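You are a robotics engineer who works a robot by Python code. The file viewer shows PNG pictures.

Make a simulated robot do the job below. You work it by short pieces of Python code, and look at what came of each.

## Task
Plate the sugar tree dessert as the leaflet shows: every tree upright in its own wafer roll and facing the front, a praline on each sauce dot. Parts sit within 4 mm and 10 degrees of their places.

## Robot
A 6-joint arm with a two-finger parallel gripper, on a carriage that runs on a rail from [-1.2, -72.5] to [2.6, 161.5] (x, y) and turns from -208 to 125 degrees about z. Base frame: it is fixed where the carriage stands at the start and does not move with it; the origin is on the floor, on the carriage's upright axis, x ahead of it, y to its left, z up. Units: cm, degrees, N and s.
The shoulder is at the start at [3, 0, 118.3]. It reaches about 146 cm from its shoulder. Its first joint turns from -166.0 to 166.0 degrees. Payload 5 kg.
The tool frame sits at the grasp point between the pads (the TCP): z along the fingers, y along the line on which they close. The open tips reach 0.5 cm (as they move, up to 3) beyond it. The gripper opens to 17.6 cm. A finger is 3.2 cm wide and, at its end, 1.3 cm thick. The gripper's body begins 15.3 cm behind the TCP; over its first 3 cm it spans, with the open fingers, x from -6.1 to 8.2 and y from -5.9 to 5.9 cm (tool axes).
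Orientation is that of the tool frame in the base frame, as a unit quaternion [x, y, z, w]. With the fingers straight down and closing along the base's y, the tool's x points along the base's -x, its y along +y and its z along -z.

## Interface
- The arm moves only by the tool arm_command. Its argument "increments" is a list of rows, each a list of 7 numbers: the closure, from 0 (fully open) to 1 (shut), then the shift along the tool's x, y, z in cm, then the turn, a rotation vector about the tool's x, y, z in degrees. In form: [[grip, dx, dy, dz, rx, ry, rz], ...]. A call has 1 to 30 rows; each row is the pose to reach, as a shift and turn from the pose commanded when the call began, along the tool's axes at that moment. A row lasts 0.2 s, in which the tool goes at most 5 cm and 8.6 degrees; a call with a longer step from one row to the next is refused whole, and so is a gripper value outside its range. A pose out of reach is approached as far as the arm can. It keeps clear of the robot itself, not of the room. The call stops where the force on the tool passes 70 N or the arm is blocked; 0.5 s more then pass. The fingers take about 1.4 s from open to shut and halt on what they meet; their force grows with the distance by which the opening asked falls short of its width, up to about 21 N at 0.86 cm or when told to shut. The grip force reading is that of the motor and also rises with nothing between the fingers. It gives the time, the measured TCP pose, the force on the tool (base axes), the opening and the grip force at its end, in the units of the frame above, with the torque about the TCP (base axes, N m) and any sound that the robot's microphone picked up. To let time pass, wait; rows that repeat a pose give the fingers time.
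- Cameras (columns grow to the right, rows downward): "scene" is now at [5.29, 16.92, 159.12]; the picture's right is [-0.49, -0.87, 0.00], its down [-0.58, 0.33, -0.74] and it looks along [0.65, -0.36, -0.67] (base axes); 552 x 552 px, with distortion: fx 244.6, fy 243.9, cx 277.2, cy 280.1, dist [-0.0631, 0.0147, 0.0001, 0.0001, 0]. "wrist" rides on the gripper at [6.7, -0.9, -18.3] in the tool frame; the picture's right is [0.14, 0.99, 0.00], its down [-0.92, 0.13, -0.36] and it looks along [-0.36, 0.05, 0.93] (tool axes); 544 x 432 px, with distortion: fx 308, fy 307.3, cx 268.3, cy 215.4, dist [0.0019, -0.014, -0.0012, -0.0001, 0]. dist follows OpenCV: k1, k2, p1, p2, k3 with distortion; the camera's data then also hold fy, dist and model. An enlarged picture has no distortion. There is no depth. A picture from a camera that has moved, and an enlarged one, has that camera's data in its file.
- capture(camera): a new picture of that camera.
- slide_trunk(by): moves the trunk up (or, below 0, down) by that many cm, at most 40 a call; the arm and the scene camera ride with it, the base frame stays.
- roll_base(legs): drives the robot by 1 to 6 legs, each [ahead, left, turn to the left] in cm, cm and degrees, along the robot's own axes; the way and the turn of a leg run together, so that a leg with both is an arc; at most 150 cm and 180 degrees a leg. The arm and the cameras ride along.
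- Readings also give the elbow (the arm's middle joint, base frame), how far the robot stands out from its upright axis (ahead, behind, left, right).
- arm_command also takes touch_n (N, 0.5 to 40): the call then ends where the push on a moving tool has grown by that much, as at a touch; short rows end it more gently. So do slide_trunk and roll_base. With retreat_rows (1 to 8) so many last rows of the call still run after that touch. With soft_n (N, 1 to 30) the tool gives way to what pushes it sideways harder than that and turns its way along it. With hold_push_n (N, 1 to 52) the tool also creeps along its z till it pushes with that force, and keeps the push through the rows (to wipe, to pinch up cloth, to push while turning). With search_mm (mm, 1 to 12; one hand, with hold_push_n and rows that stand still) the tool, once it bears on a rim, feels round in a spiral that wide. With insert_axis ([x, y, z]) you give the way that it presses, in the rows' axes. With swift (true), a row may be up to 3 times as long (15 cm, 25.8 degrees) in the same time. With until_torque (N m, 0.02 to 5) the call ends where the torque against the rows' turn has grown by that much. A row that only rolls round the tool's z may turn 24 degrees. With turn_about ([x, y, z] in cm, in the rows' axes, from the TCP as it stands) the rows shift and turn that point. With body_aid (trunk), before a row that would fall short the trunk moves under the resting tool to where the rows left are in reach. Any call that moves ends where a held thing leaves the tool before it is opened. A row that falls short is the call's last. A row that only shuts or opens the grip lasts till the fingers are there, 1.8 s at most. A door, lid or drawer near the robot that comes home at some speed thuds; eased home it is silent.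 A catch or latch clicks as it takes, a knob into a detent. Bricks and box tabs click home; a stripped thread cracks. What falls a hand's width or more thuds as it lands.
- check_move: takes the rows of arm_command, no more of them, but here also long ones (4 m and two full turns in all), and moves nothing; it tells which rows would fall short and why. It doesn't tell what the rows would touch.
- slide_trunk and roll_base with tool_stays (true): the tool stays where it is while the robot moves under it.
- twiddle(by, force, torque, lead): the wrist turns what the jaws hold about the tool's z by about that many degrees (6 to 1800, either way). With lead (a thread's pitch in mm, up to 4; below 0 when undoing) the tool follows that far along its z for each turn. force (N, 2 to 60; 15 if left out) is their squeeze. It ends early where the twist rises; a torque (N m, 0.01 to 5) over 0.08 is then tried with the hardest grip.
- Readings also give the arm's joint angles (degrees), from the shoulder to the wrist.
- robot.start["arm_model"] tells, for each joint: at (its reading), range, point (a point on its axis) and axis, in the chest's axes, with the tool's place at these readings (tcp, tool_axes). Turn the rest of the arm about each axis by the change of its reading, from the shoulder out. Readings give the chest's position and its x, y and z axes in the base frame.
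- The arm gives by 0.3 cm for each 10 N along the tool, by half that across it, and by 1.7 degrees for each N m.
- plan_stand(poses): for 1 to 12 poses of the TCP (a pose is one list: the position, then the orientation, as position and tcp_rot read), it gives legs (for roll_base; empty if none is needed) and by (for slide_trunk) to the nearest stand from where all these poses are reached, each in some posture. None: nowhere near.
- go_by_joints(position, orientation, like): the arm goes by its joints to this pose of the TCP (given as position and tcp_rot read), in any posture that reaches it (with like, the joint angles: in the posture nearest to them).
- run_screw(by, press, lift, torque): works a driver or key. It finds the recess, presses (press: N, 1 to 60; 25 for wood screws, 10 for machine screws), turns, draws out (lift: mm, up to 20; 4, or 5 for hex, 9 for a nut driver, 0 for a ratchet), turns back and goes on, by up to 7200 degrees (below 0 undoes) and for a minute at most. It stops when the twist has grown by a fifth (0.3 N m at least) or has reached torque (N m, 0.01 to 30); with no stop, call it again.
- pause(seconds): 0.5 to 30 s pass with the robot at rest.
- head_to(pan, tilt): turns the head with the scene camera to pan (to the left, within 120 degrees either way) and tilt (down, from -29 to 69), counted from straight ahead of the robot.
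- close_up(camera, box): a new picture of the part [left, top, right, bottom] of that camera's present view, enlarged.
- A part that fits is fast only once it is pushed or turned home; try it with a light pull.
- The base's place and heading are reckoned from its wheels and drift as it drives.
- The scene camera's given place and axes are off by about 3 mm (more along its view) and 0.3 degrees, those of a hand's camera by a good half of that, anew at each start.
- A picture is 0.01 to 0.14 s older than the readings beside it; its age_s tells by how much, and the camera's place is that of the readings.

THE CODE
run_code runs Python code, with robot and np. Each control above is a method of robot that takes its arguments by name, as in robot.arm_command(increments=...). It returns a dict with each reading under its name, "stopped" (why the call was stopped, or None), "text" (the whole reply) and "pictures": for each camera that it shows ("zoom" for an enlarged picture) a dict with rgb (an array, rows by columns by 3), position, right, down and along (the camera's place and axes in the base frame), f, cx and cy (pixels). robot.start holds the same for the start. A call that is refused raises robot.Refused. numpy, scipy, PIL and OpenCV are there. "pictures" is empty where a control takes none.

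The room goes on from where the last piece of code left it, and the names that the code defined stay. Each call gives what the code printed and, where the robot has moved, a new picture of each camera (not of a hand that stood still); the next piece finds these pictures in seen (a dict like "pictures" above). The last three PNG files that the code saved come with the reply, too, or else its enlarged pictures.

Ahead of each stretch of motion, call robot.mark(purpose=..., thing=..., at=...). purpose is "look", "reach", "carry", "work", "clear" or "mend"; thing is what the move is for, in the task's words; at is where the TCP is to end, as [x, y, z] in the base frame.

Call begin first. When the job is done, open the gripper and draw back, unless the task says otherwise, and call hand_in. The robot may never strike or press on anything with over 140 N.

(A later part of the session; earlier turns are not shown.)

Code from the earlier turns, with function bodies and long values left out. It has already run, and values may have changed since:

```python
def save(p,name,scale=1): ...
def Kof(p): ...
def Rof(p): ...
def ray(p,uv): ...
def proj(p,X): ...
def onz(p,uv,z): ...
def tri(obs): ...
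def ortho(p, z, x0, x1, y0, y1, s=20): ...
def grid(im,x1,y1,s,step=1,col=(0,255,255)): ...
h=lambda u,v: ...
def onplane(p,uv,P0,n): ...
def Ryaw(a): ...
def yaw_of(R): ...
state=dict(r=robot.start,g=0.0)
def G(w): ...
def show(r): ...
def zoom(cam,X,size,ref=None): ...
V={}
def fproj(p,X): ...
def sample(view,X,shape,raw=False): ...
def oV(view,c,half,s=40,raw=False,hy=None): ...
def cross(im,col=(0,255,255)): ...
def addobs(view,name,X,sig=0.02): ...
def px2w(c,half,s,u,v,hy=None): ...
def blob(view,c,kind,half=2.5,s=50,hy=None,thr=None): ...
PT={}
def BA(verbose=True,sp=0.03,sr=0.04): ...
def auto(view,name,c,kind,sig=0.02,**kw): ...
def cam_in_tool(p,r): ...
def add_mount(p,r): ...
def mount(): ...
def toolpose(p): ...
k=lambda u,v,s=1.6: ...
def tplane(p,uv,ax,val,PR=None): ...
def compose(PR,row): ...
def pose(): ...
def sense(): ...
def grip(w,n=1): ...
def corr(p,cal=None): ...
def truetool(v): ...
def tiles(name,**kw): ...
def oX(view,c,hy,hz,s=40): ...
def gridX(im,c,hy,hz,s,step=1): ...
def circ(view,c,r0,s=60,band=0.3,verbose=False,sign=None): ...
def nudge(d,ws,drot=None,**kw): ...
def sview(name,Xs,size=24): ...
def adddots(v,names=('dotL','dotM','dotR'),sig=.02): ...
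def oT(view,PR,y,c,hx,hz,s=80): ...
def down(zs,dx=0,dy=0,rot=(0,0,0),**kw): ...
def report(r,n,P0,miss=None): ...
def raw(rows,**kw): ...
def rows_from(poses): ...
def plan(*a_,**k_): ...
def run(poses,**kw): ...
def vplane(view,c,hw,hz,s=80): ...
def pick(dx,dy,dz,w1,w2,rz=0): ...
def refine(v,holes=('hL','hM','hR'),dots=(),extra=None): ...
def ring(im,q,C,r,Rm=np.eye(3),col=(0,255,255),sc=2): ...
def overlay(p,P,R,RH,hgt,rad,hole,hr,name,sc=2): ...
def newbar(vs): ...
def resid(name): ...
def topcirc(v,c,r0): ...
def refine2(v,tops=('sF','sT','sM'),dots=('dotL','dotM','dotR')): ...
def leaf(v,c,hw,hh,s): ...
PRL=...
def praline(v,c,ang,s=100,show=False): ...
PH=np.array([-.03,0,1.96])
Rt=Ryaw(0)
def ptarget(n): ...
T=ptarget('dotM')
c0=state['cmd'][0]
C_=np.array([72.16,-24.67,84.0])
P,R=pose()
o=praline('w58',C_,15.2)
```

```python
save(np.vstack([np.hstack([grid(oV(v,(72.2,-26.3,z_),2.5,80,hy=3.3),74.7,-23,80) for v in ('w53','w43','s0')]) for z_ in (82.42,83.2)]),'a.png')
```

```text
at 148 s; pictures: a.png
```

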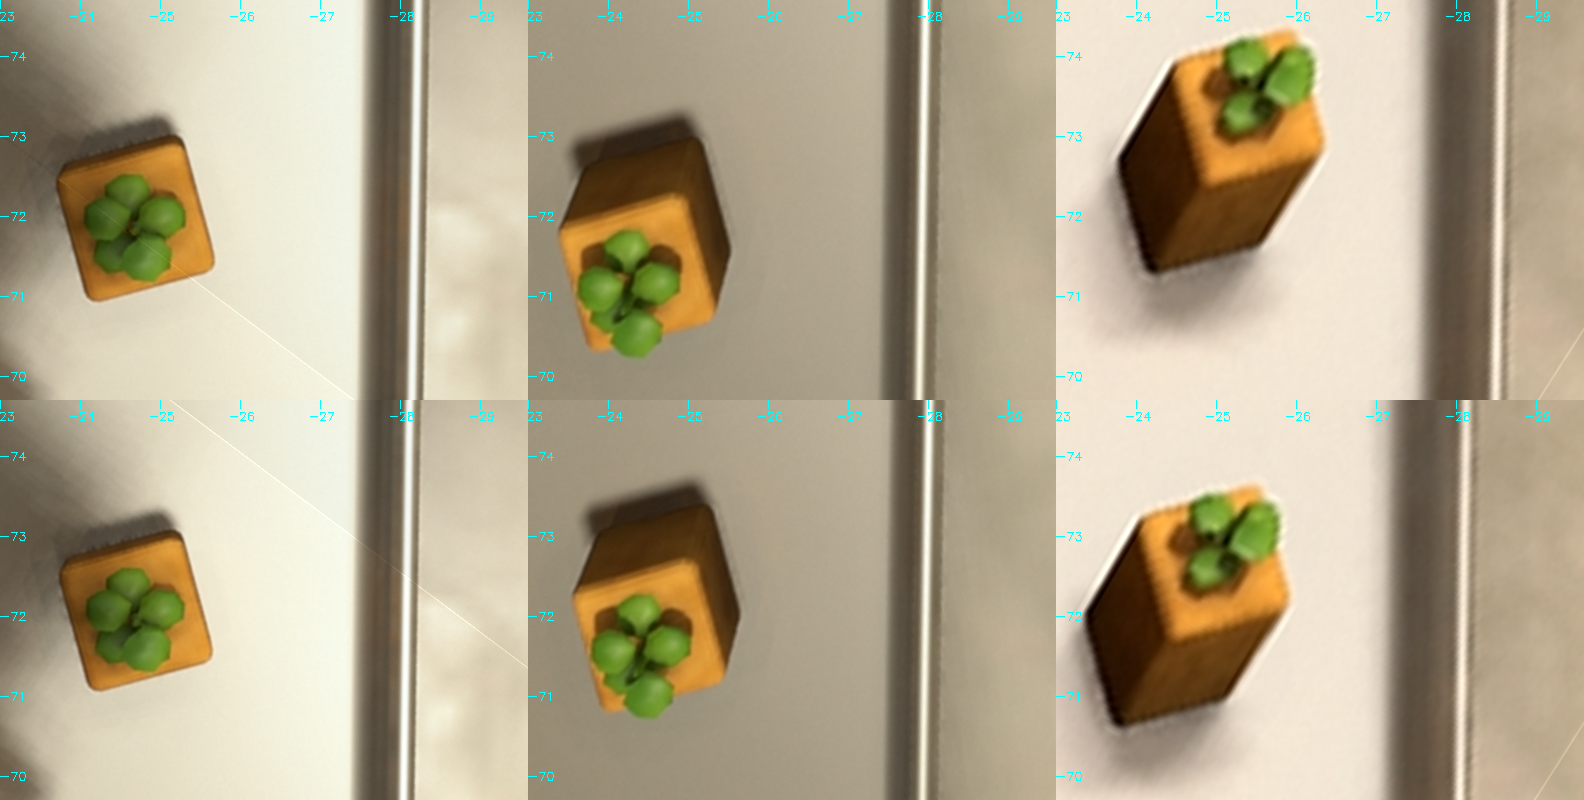

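```python
r=raw([[G(2.28),.09*min(1,2*f),.04*min(1,2*f),2.72*f,0,0,0] for f in (.2,.55,.85,1)]+[[G(1.0),.09,.04,2.72,0,0,0]])
tiles('w59');P,R=pose();o=praline('w59',C_,15.2);print(o,(o['X']-P)@R,yaw_of(R))
print('A',praline('w59',*PRL['A']))
save(cross(oV('w59',C_,3,100)),'a.png')
```

```text
5 rows | at [ 72.048 -24.672  86.161] yaw 15.28 z [-0.002 -0.003 -1.   ] | moved [-0.215  0.038 -2.479] | vs cmd [-0.014 -0.017  0.281] [-0.154  0.092  0.077]
   t 149.6 F [0.5, -0.3, 0.4] T [0.01, 0.0, 0.0] w 1.59 ff 13.1 stop None
{'X': array([ 72.085, -24.696,  84.   ]), 'ang': np.float64(15.055307454529228), 'half': np.float64(0.7664980442829789), 'score': np.float64(19.25056266784668)} [-0.034 -0.028  2.161] 15.276427674289266
A {'X': array([ 72.2  , -16.649,  84.   ]), 'ang': np.float64(0.7539010648102157), 'half': np.float64(0.7887829434227651), 'score': np.float64(30.609397888183594)}
at 150 s; pictures: scene, wrist, a.png
```

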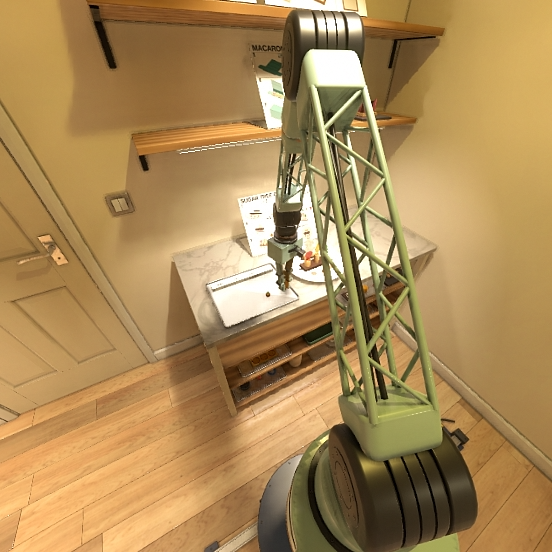

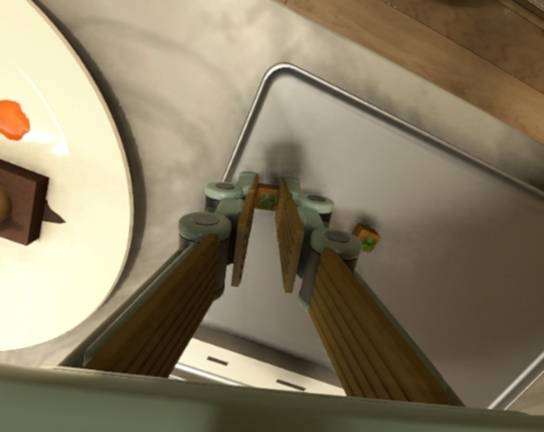

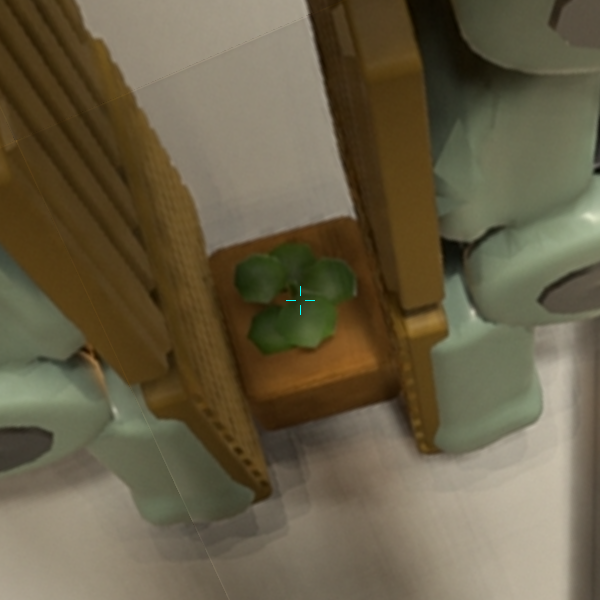

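```python
PH=np.array([-.01,-.01,2.08]);Rt=Ryaw(0);T=ptarget('dotR');print(T)
robot.mark(purpose='carry',thing='praline',at=list(map(float,T)))
c0=state['cmd'][0]
r=run(plan([(c0[0],c0[1],90.6),(72.6,-42,91.2),(T[0],T[1],90.6),T+[0,0,1.3]],Rend=Rt,rspan=(.12,.7),blend=2.2,v=3.6,acc=1.0))
tiles('w60');sview('s60',[(74,-47.6,84)],16)
save(V['w60']['full'],'b.png',1.5);save(V['s60']['tiles'][0],'c.png',1.5)
P,R=pose();print('dot in tool',(PT['dotR']-P)@R);o=praline('w60',P+R@PH,0);print(o,(o['X']-P)@R)
save(np.hstack([cross(oV('w60',P+R@PH,2.5,100)),cross(oV('w60',PT['dotR'],2.5,100)),cross(oV('w21',PT['dotR'],2.5,100))]),'a.png')
```

```text
[ 73.956 -52.503  86.76 ]
13 rows | at [ 73.945 -52.593  88.049] yaw 0.03 z [ 0.001  0.002 -1.   ] | moved [  1.897 -27.921   1.889] | vs cmd [-0.011 -0.09  -0.011] [ 0.104 -0.071  0.034]
   t 152.7 F [-0.5, 0.0, -1.1] T [0.01, -0.01, 0.0] w 1.59 ff 12.8 stop None
dot in tool [-0.015  0.071  4.917]
{'X': array([ 73.952, -52.594,  85.969]), 'ang': np.float64(-0.0003038524868129485), 'half': np.float64(0.7700866118439024), 'score': np.float64(18.97779083251953)} [-0.004 -0.005  2.08 ]
at 153 s; pictures: scene, wrist, b.png, c.png, a.png
```

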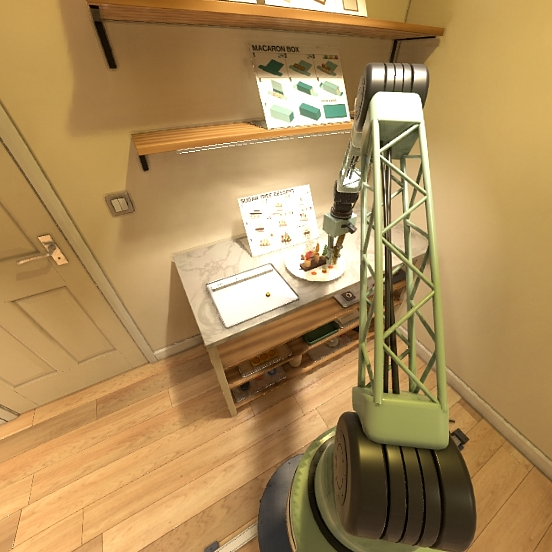

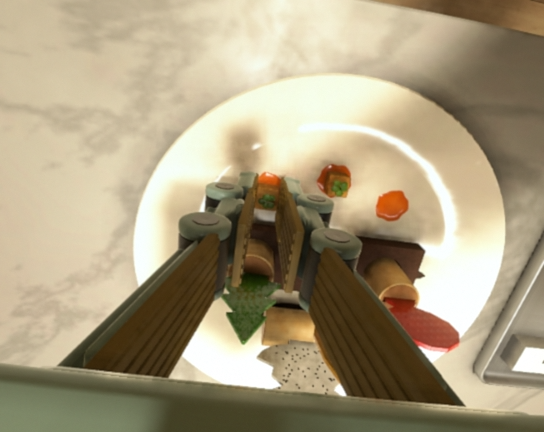

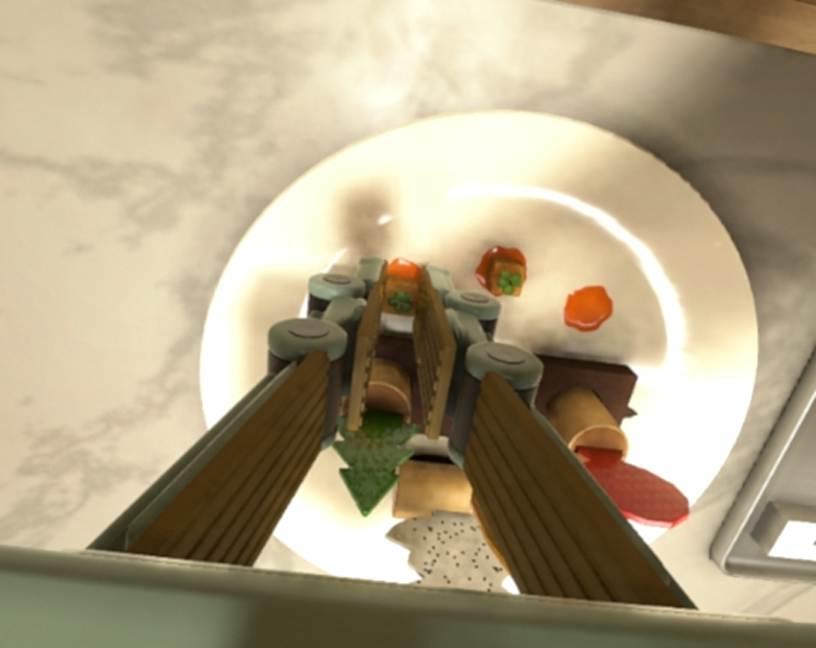

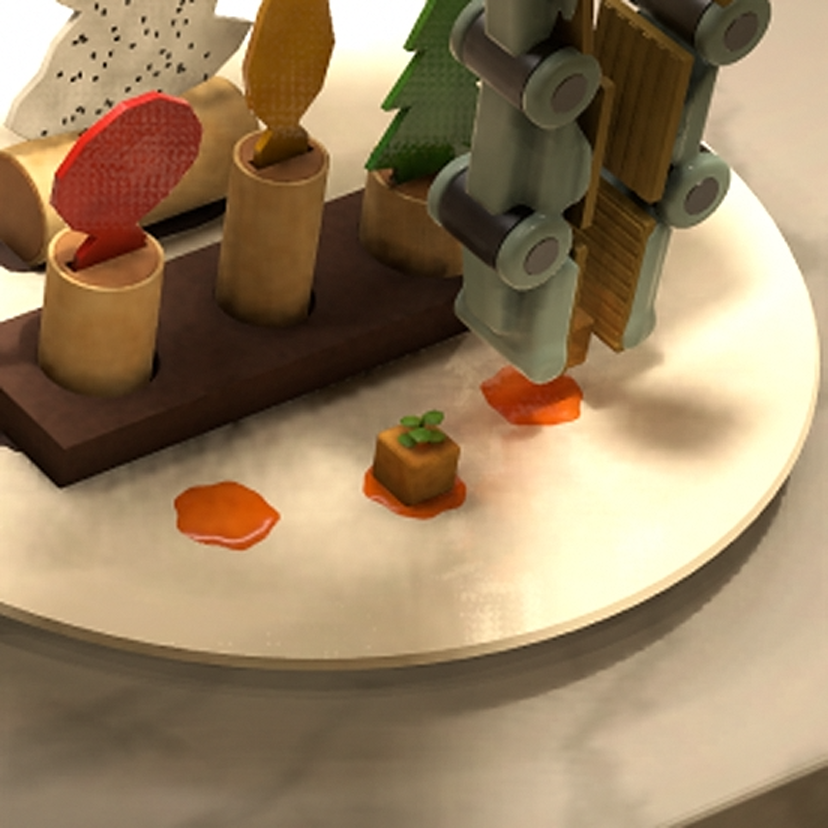

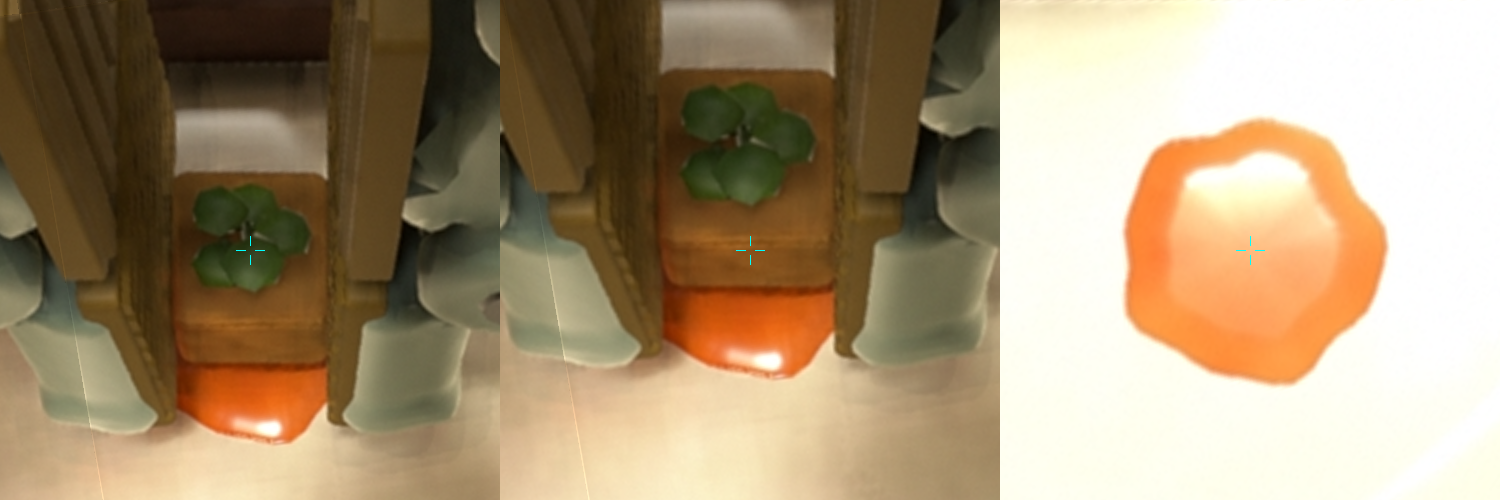

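```python
r=down([.3,.7,1.05,1.25,1.38,1.48],touch_n=2.5)
P,R=pose();assert P[2]<86.9,P
robot.mark(purpose='clear',thing='praline',at=[73.9,-52.5,90.2])
grip(2.4);c0=state['cmd'][0]
r=run(plan([(c0[0]-.1,c0[1],90.2)],v=2.2,acc=.9))
tiles('w61');sview('s61',[(74,-47.6,84)],16)
print(praline('w61',np.array([73.96,-52.5,84.66]),0))
save(np.hstack([cross(oV('w61',(73.966,-52.513,z_),2.5,100)) for z_ in (84.66,83.125)]),'a.png');save(V['s61']['tiles'][0],'c.png',1.5)
A_=np.array([72.24,-16.7,84.0])
robot.mark(purpose='reach',thing='praline',at=[72.24,-16.7,85.85])
r=run(plan([(72.6,-42,91.2),(A_[0],A_[1],90.3),(A_[0],A_[1],88.6)],yaw=-.3,w=2.8,blend=2.5,acc=1.1))
tiles('w62');P,R=pose();o=praline('w62',A_,0);print(o,(o['X']-P)@R)
save(V['w62']['full'],'b.png',1.5)
```

```text
6 rows | at [ 74.023 -52.502  86.75 ] yaw -0.03 z [ 0.003  0.002 -1.   ] | moved [ 0.078  0.091 -1.3  ] | vs cmd [0.067 0.001 0.17 ] [ 0.097 -0.153 -0.026]
   t 154.1 F [0.2, -0.6, -0.8] T [0.0, 0.04, 0.0] w 1.59 ff 13.3 stop None
grip | at [ 74.004 -52.49   86.784] yaw -0.03 | vs cmd [0.048 0.013 0.204] t 154.6 F [0.7, 0.1, -0.4] w 2.36 ff 0.0 stop None
4 rows | at [ 73.829 -52.551  90.388] yaw 0.03 z [ 0.002  0.001 -1.   ] | moved [-0.175 -0.061  3.604] | vs cmd [-0.027 -0.048  0.188] [ 0.048 -0.143  0.034]
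   t 155.9 F [-0.5, -0.7, -0.2] T [-0.03, -0.04, -0.02] w 2.32 ff 0.0 stop None
{'X': array([ 74.037, -52.498,  84.66 ]), 'ang': np.float64(0.8377422891187808), 'half': np.float64(0.7632737747716714), 'score': np.float64(34.510345458984375)}
13 rows | at [ 72.133 -16.687  88.719] yaw -0.18 z [ 0.005  0.004 -1.   ] | moved [-1.696 35.864 -1.669] | vs cmd [-0.107  0.013  0.119] [ 0.201 -0.302  0.117]
   t 159.2 F [-0.1, 0.7, 0.0] T [-0.01, 0.01, -0.01] w 2.76 ff 0.1 stop None
{'X': array([ 72.077, -16.6  ,  84.   ]), 'ang': np.float64(-0.3673236881376958), 'half': np.float64(0.7744087749755355), 'score': np.float64(43.881160736083984)} [0.082 0.071 4.719]
at 159 s; pictures: scene, wrist, a.png, c.png, b.png
```

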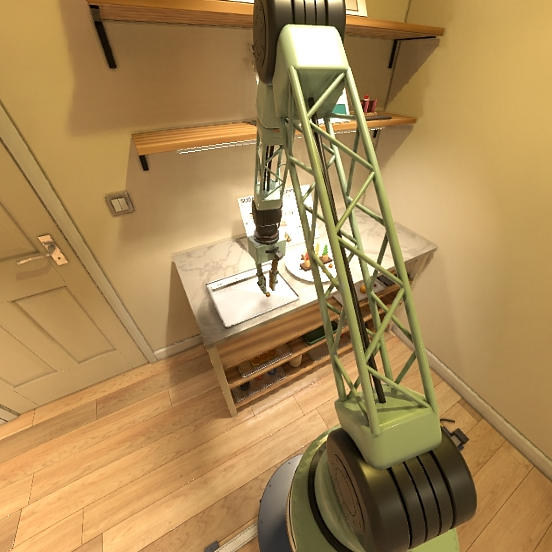

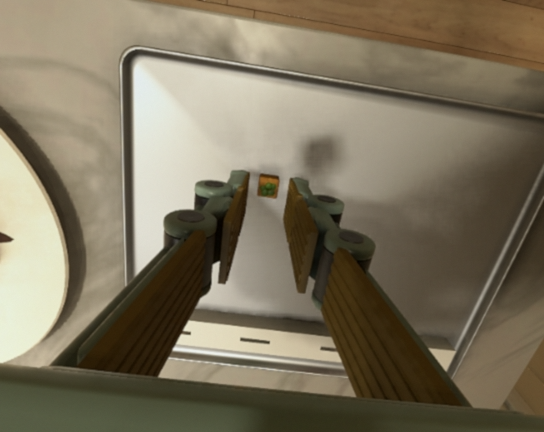

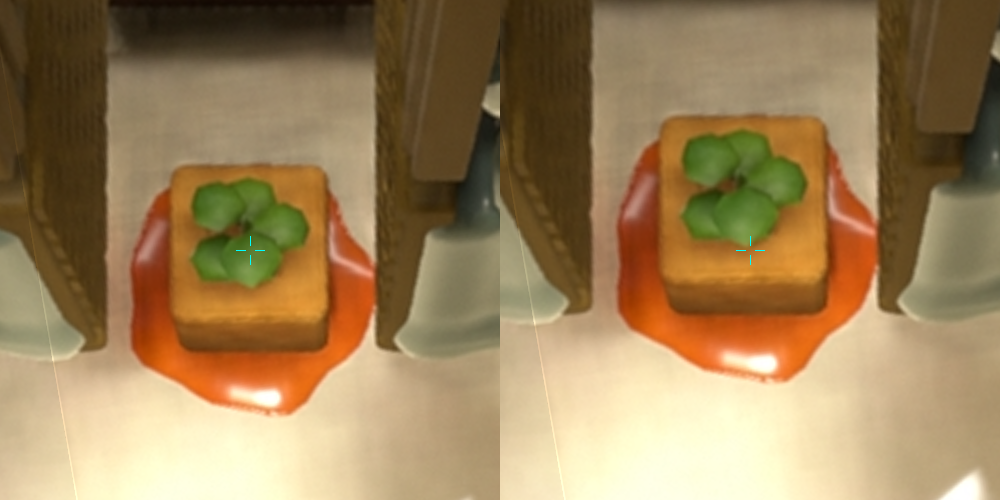

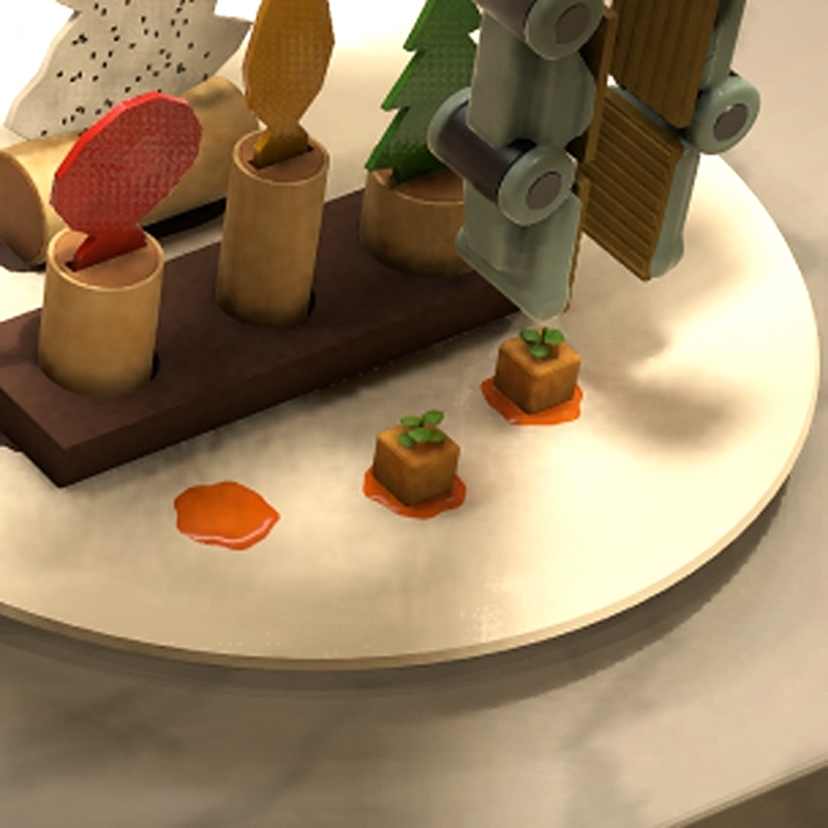

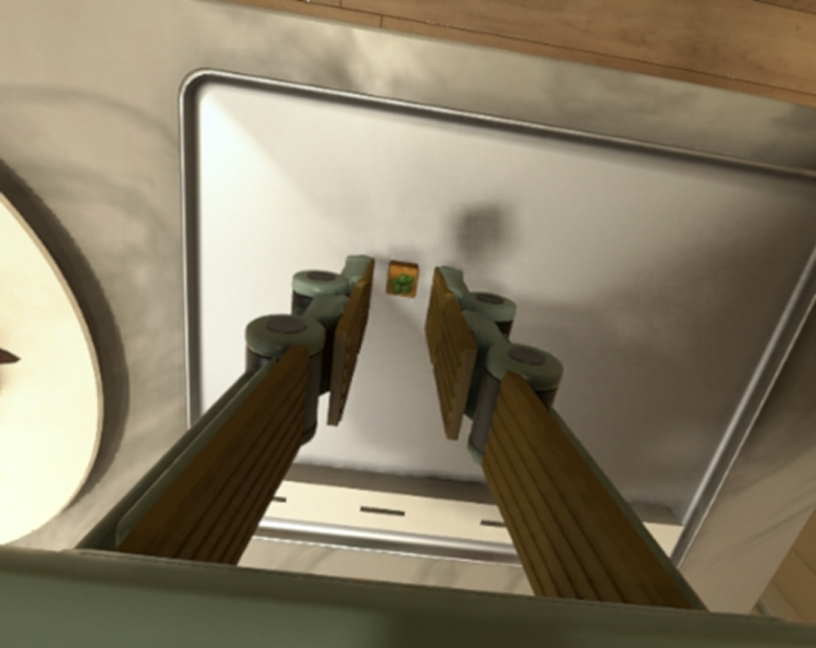

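```python
r=pick(.08,.05,2.78,2.4,1.0)
assert 1.45<r['width']<1.7
tiles('w63');P,R=pose();o=praline('w63',A_,0);print(o,(o['X']-P)@R,yaw_of(R))
PH=(o['X']-P)@R;PH=np.clip(PH,[-.25,-.03,1.8],[.25,.03,2.1]);Rt=Ryaw(0);T=ptarget('dotL');print(T)
robot.mark(purpose='carry',thing='praline',at=list(map(float,T)))
c0=state['cmd'][0]
r=run(plan([(c0[0],c0[1],90.4),(T[0],T[1],90.4),T+[0,0,1.3]],Rend=Rt,blend=2.2,v=3.6,acc=1.0))
tiles('w64');sview('s64',[(74,-47.6,84)],16)
save(V['w64']['full'],'b.png',1.5);save(V['s64']['tiles'][0],'c.png',1.5)
P,R=pose();print('dot in tool',(PT['dotL']-P)@R);o=praline('w64',P+R@PH,0);print(o,(o['X']-P)@R)
save(np.hstack([cross(oV('w64',P+R@PH,2.5,100)),cross(oV('w64',PT['dotL'],2.5,100)),cross(oV('w21',PT['dotL'],2.5,100))]),'a.png')
```

```text
5 rows | at [ 72.339 -16.781  86.043] yaw -0.31 z [ 0.003  0.005 -1.   ] | moved [ 0.205 -0.094 -2.676] | vs cmd [ 0.178 -0.131  0.223] [ 0.266 -0.158 -0.007]
   t 160.7 F [-0.1, -0.5, 2.9] T [0.0, 0.05, -0.01] w 1.63 ff 12.7 stop None
{'X': array([ 72.302, -16.785,  84.   ]), 'ang': np.float64(0.43217670706107475), 'half': np.float64(0.7732380363422477), 'score': np.float64(16.511093139648438)} [ 0.042 -0.014  2.043] -0.3072344031005292
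[ 74.034 -42.497  86.723]
13 rows | at [ 74.12  -42.487  88.238] yaw 0.19 z [ 0.002  0.002 -1.   ] | moved [  1.782 -25.707   2.194] | vs cmd [0.086 0.01  0.215] [ 0.127 -0.138  0.189]
   t 163.8 F [0.3, -0.2, 0.2] T [-0.05, -0.04, 0.0] w 1.63 ff 12.6 stop None
dot in tool [ 0.141 -0.035  5.117]
{'X': array([ 74.092, -42.49 ,  86.194]), 'ang': np.float64(0.7147182479642971), 'half': np.float64(0.7811823806292387), 'score': np.float64(18.128591537475586)} [ 0.033 -0.007  2.043]
at 164 s; pictures: scene, wrist, b.png, c.png, a.png
```

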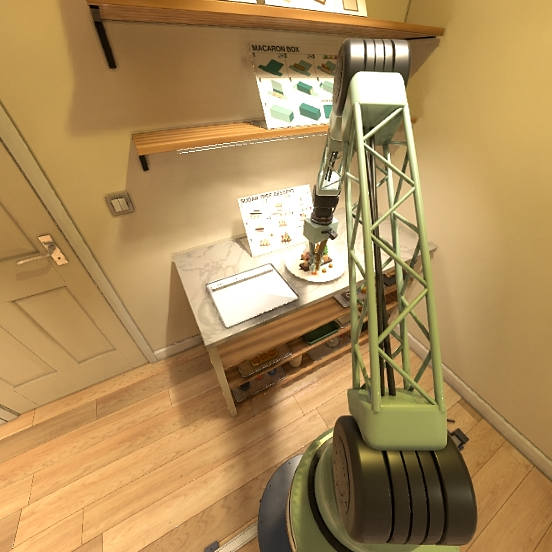

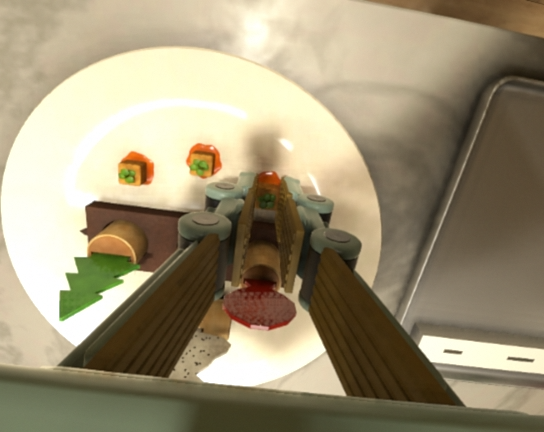

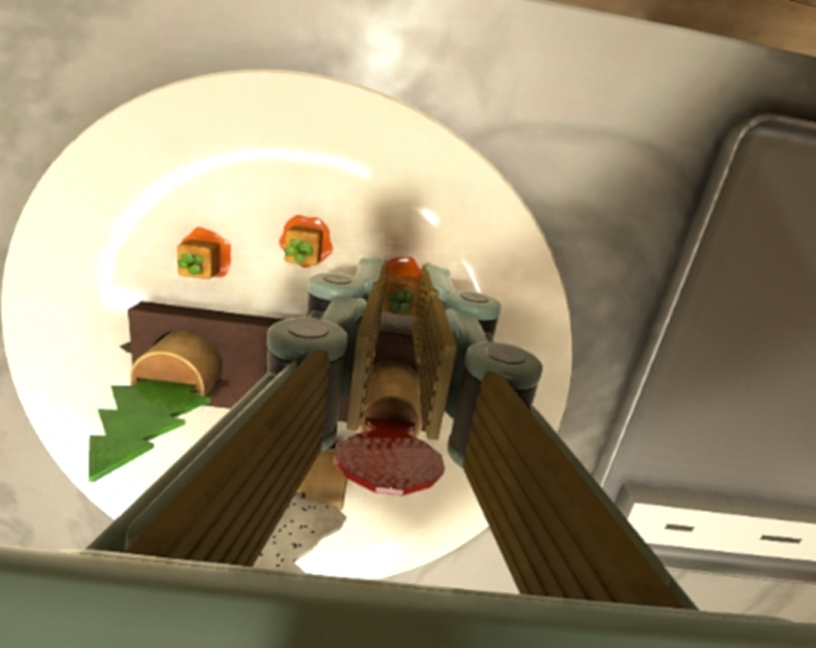

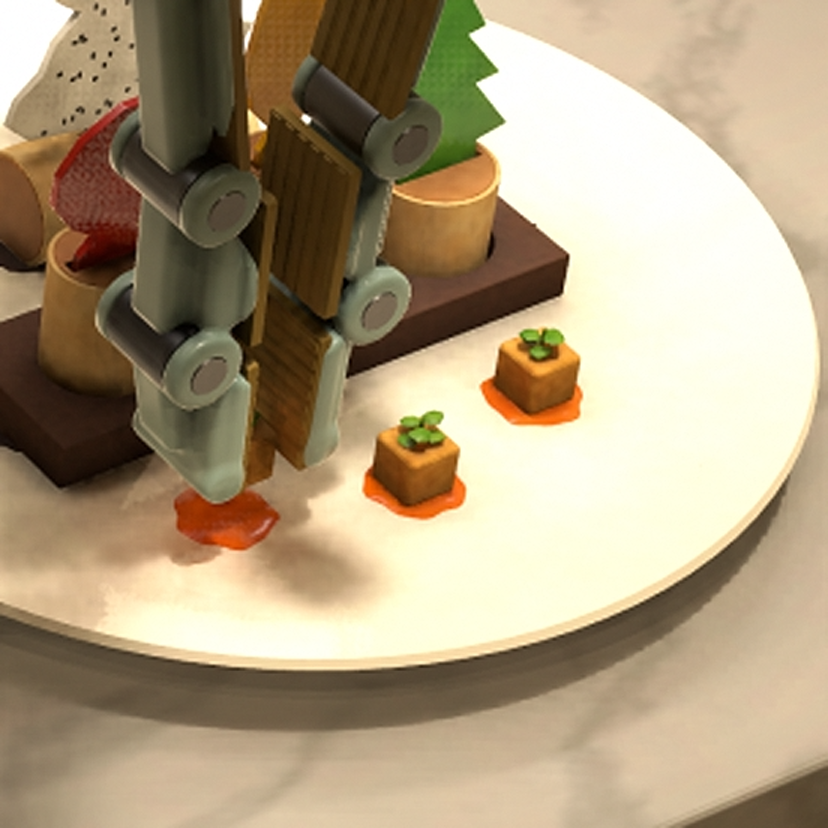

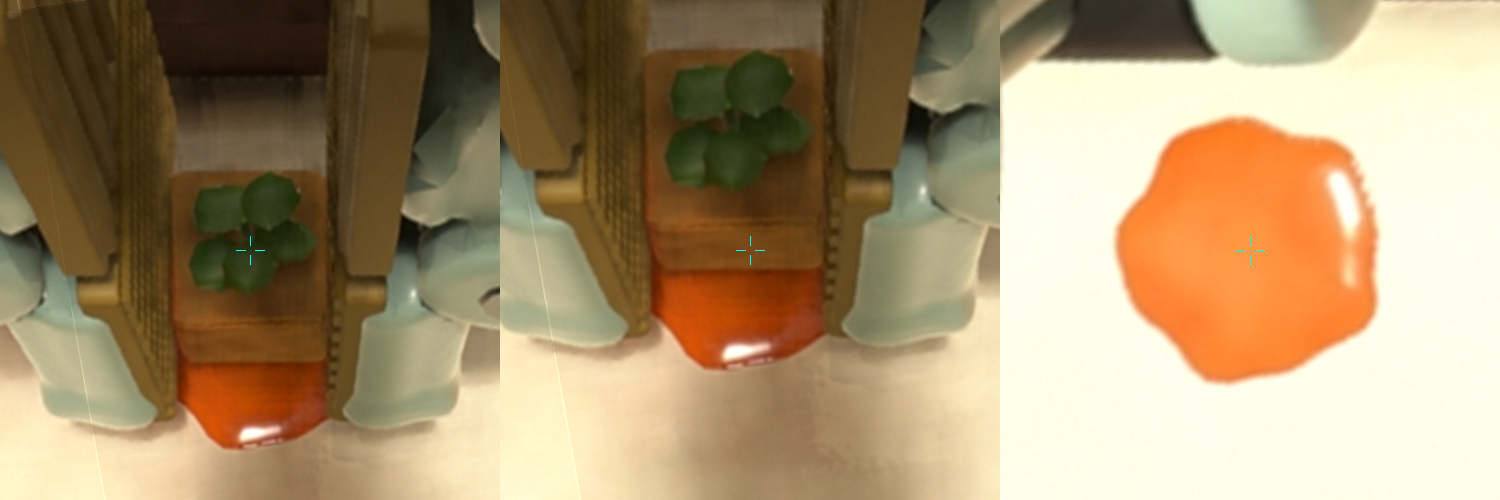

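```python
r=down([.3,.7,1.05,1.28,1.42,1.53],touch_n=2.5)
P,R=pose();assert P[2]<86.9,P
robot.mark(purpose='clear',thing='praline',at=[64,-46,106])
grip(2.4);c0=state['cmd'][0]
r=run(plan([(c0[0]-.1,c0[1],93),(64,-46,106)],w=17.6,gspan=(.4,1),blend=3,v=3,acc=1.0))
tiles('w65');sview('s65',[(79,-47.6,88),(74,-47.6,84),(84,-47.6,90)],22)
save(zoom('wrist',(80,-47.6,87),30),'b.png',2);save(V['s65']['tiles'][0],'c.png',2)
save(np.hstack([cross(oV('w65',(PT[n][0],PT[n][1],84.66),2,100)) for n in ('dotL','dotM','dotR')]),'a.png')
```

```text
6 rows | at [ 74.006 -42.508  86.79 ] yaw 0.26 z [ 0.001  0.003 -1.   ] | moved [-0.114 -0.021 -1.448] | vs cmd [-0.028 -0.011 -0.   ] [ 0.194 -0.063  0.256]
   t 165.6 F [0.3, 0.7, 0.2] T [0.04, 0.01, -0.03] w 1.63 ff 12.3 stop stopped in row 6: the force on the tool changed by as much as was asked; the commanded pose now lies on the row's line, as far along as the tool got
grip | at [ 74.    -42.516  86.787] yaw 0.26 | vs cmd [-0.034 -0.019 -0.002] t 166.3 F [-0.1, 0.1, 0.2] w 2.33 ff 0.1 stop None
11 rows | at [ 64.117 -46.126 105.923] yaw 0.15 z [ 0.008  0.003 -1.   ] | moved [-9.883 -3.609 19.136] | vs cmd [ 0.117 -0.126 -0.077] [ 0.177 -0.439  0.15 ]
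   t 168.9 F [0.1, 0.1, 1.1] T [-0.02, -0.04, 0.0] w 17.64 ff 0.1 stop None
at 169 s; pictures: scene, wrist, b.png, c.png, a.png
```

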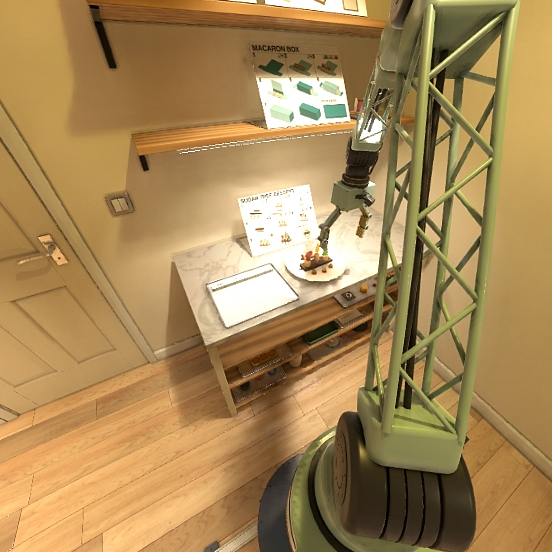

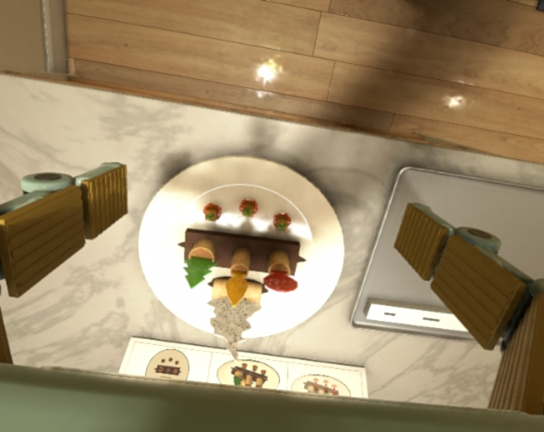

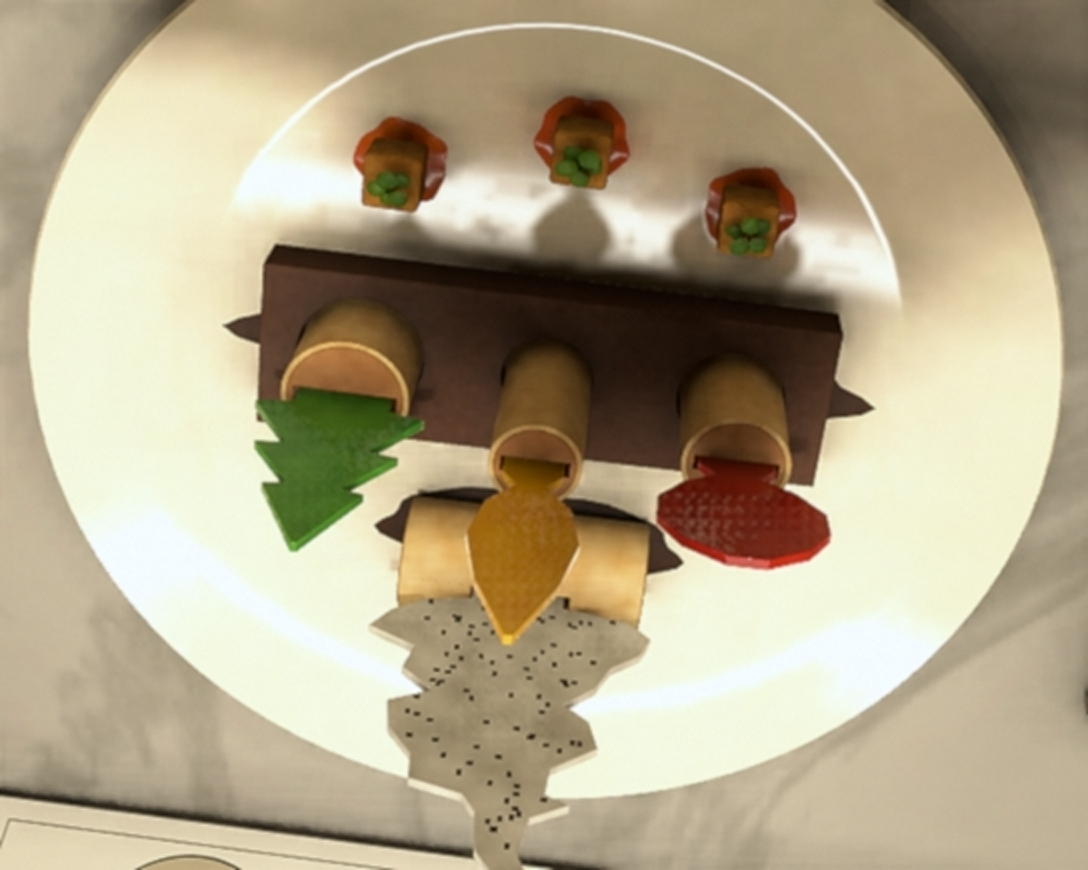

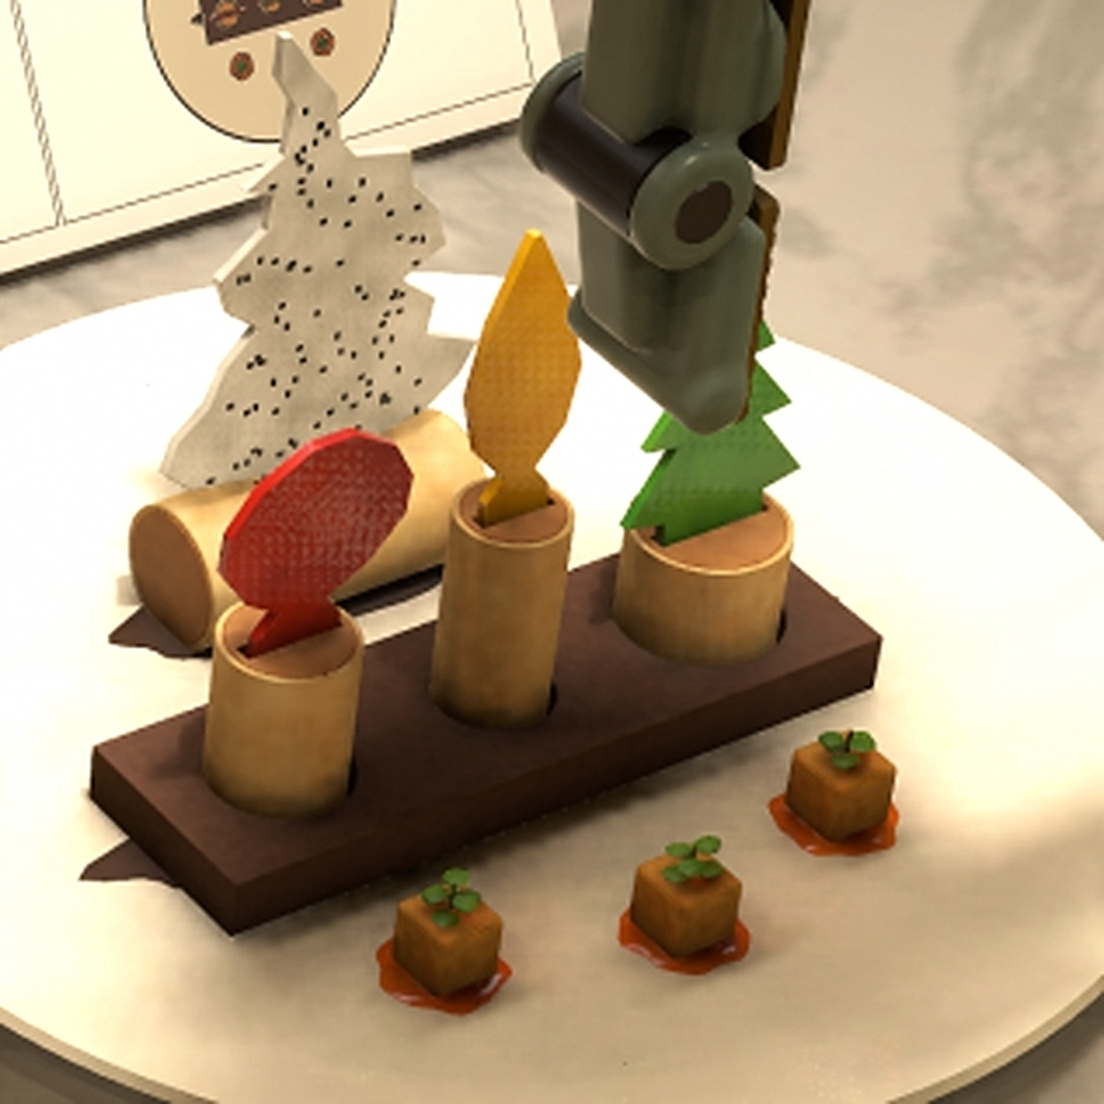

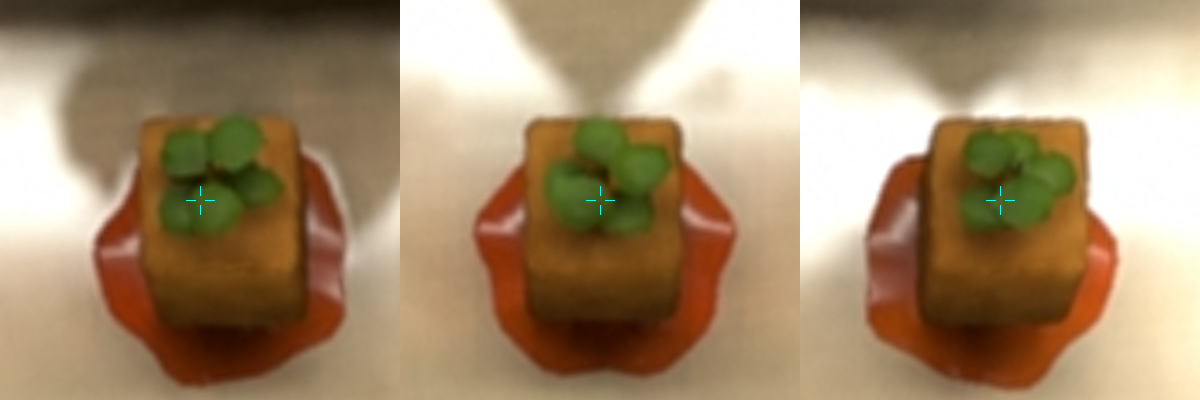

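```python
r = robot.capture(camera="scene")
p = r["pictures"]["scene"]
from PIL import Image
def proj(p, X):
    d = np.array(X)-np.array(p["position"])
    z = d@np.array(p["along"])
    return p["cx"]+p["f"]*(d@np.array(p["right"]))/z, p["cy"]+p["f"]*(d@np.array(p["down"]))/z
print({k:r[k] for k in r if k not in ("pictures","text")})
w = robot.capture(camera="wrist")["pictures"]["wrist"]
Image.fromarray(w["rgb"]).resize((1088,864),Image.LANCZOS).save("final_w.png")
Image.fromarray(p["rgb"]).resize((1104,1104),Image.LANCZOS).save("final_s.png")
print(r["text"])
```

```text
{'stopped': None, 'taken': ''}
taken
at 169 s; pictures: final_w.png, final_s.png
```

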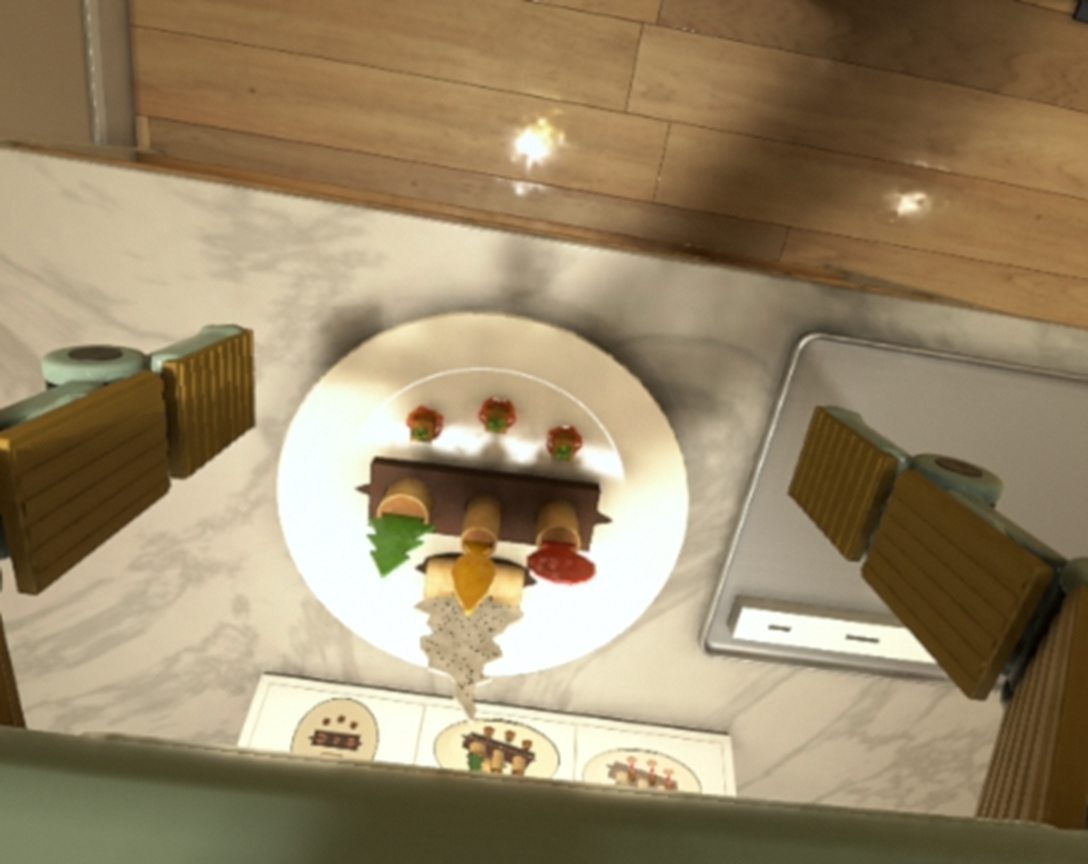

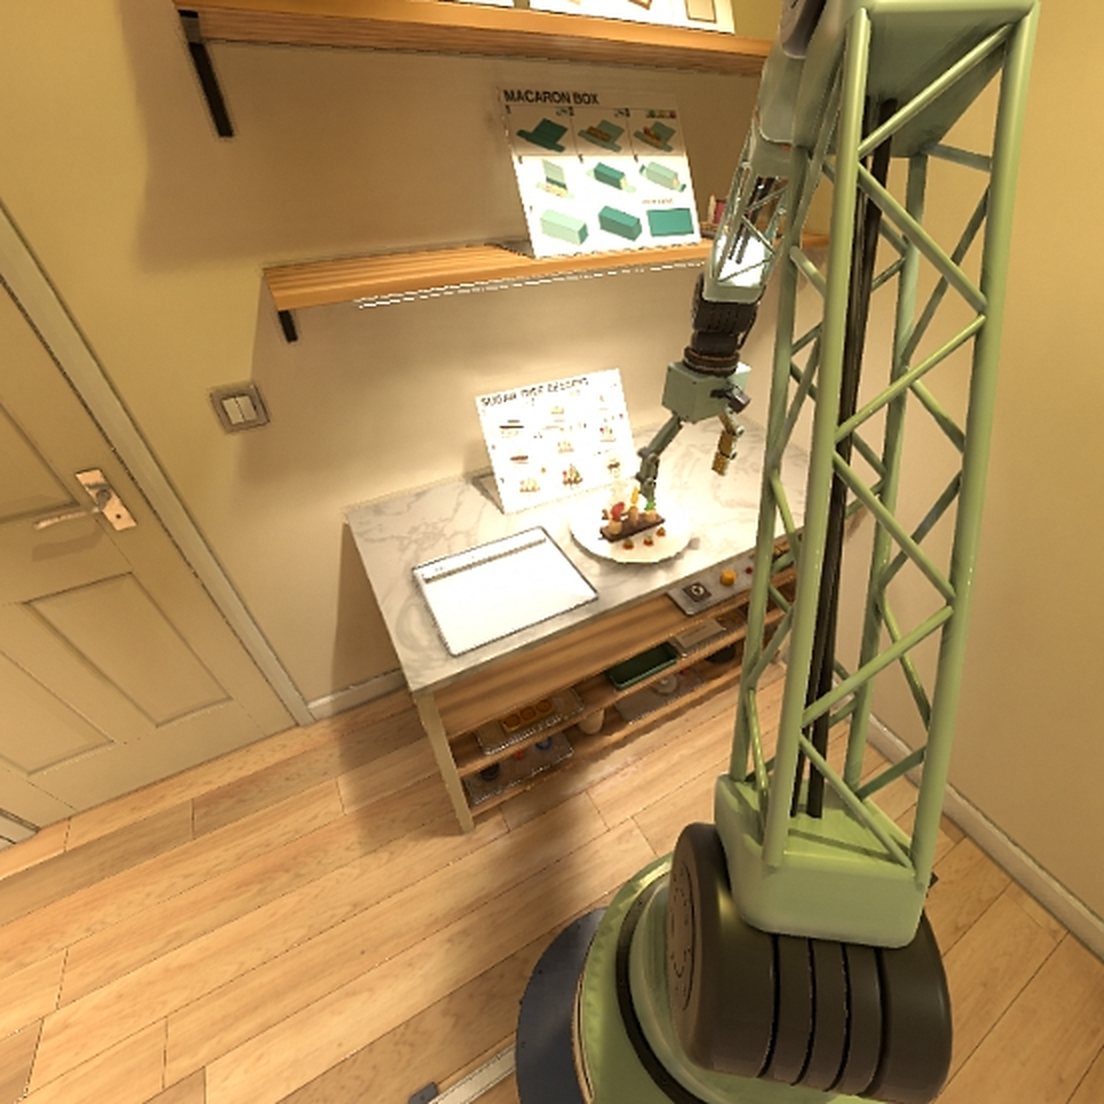

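Request:
hand_in()

```text
Handed in.
```

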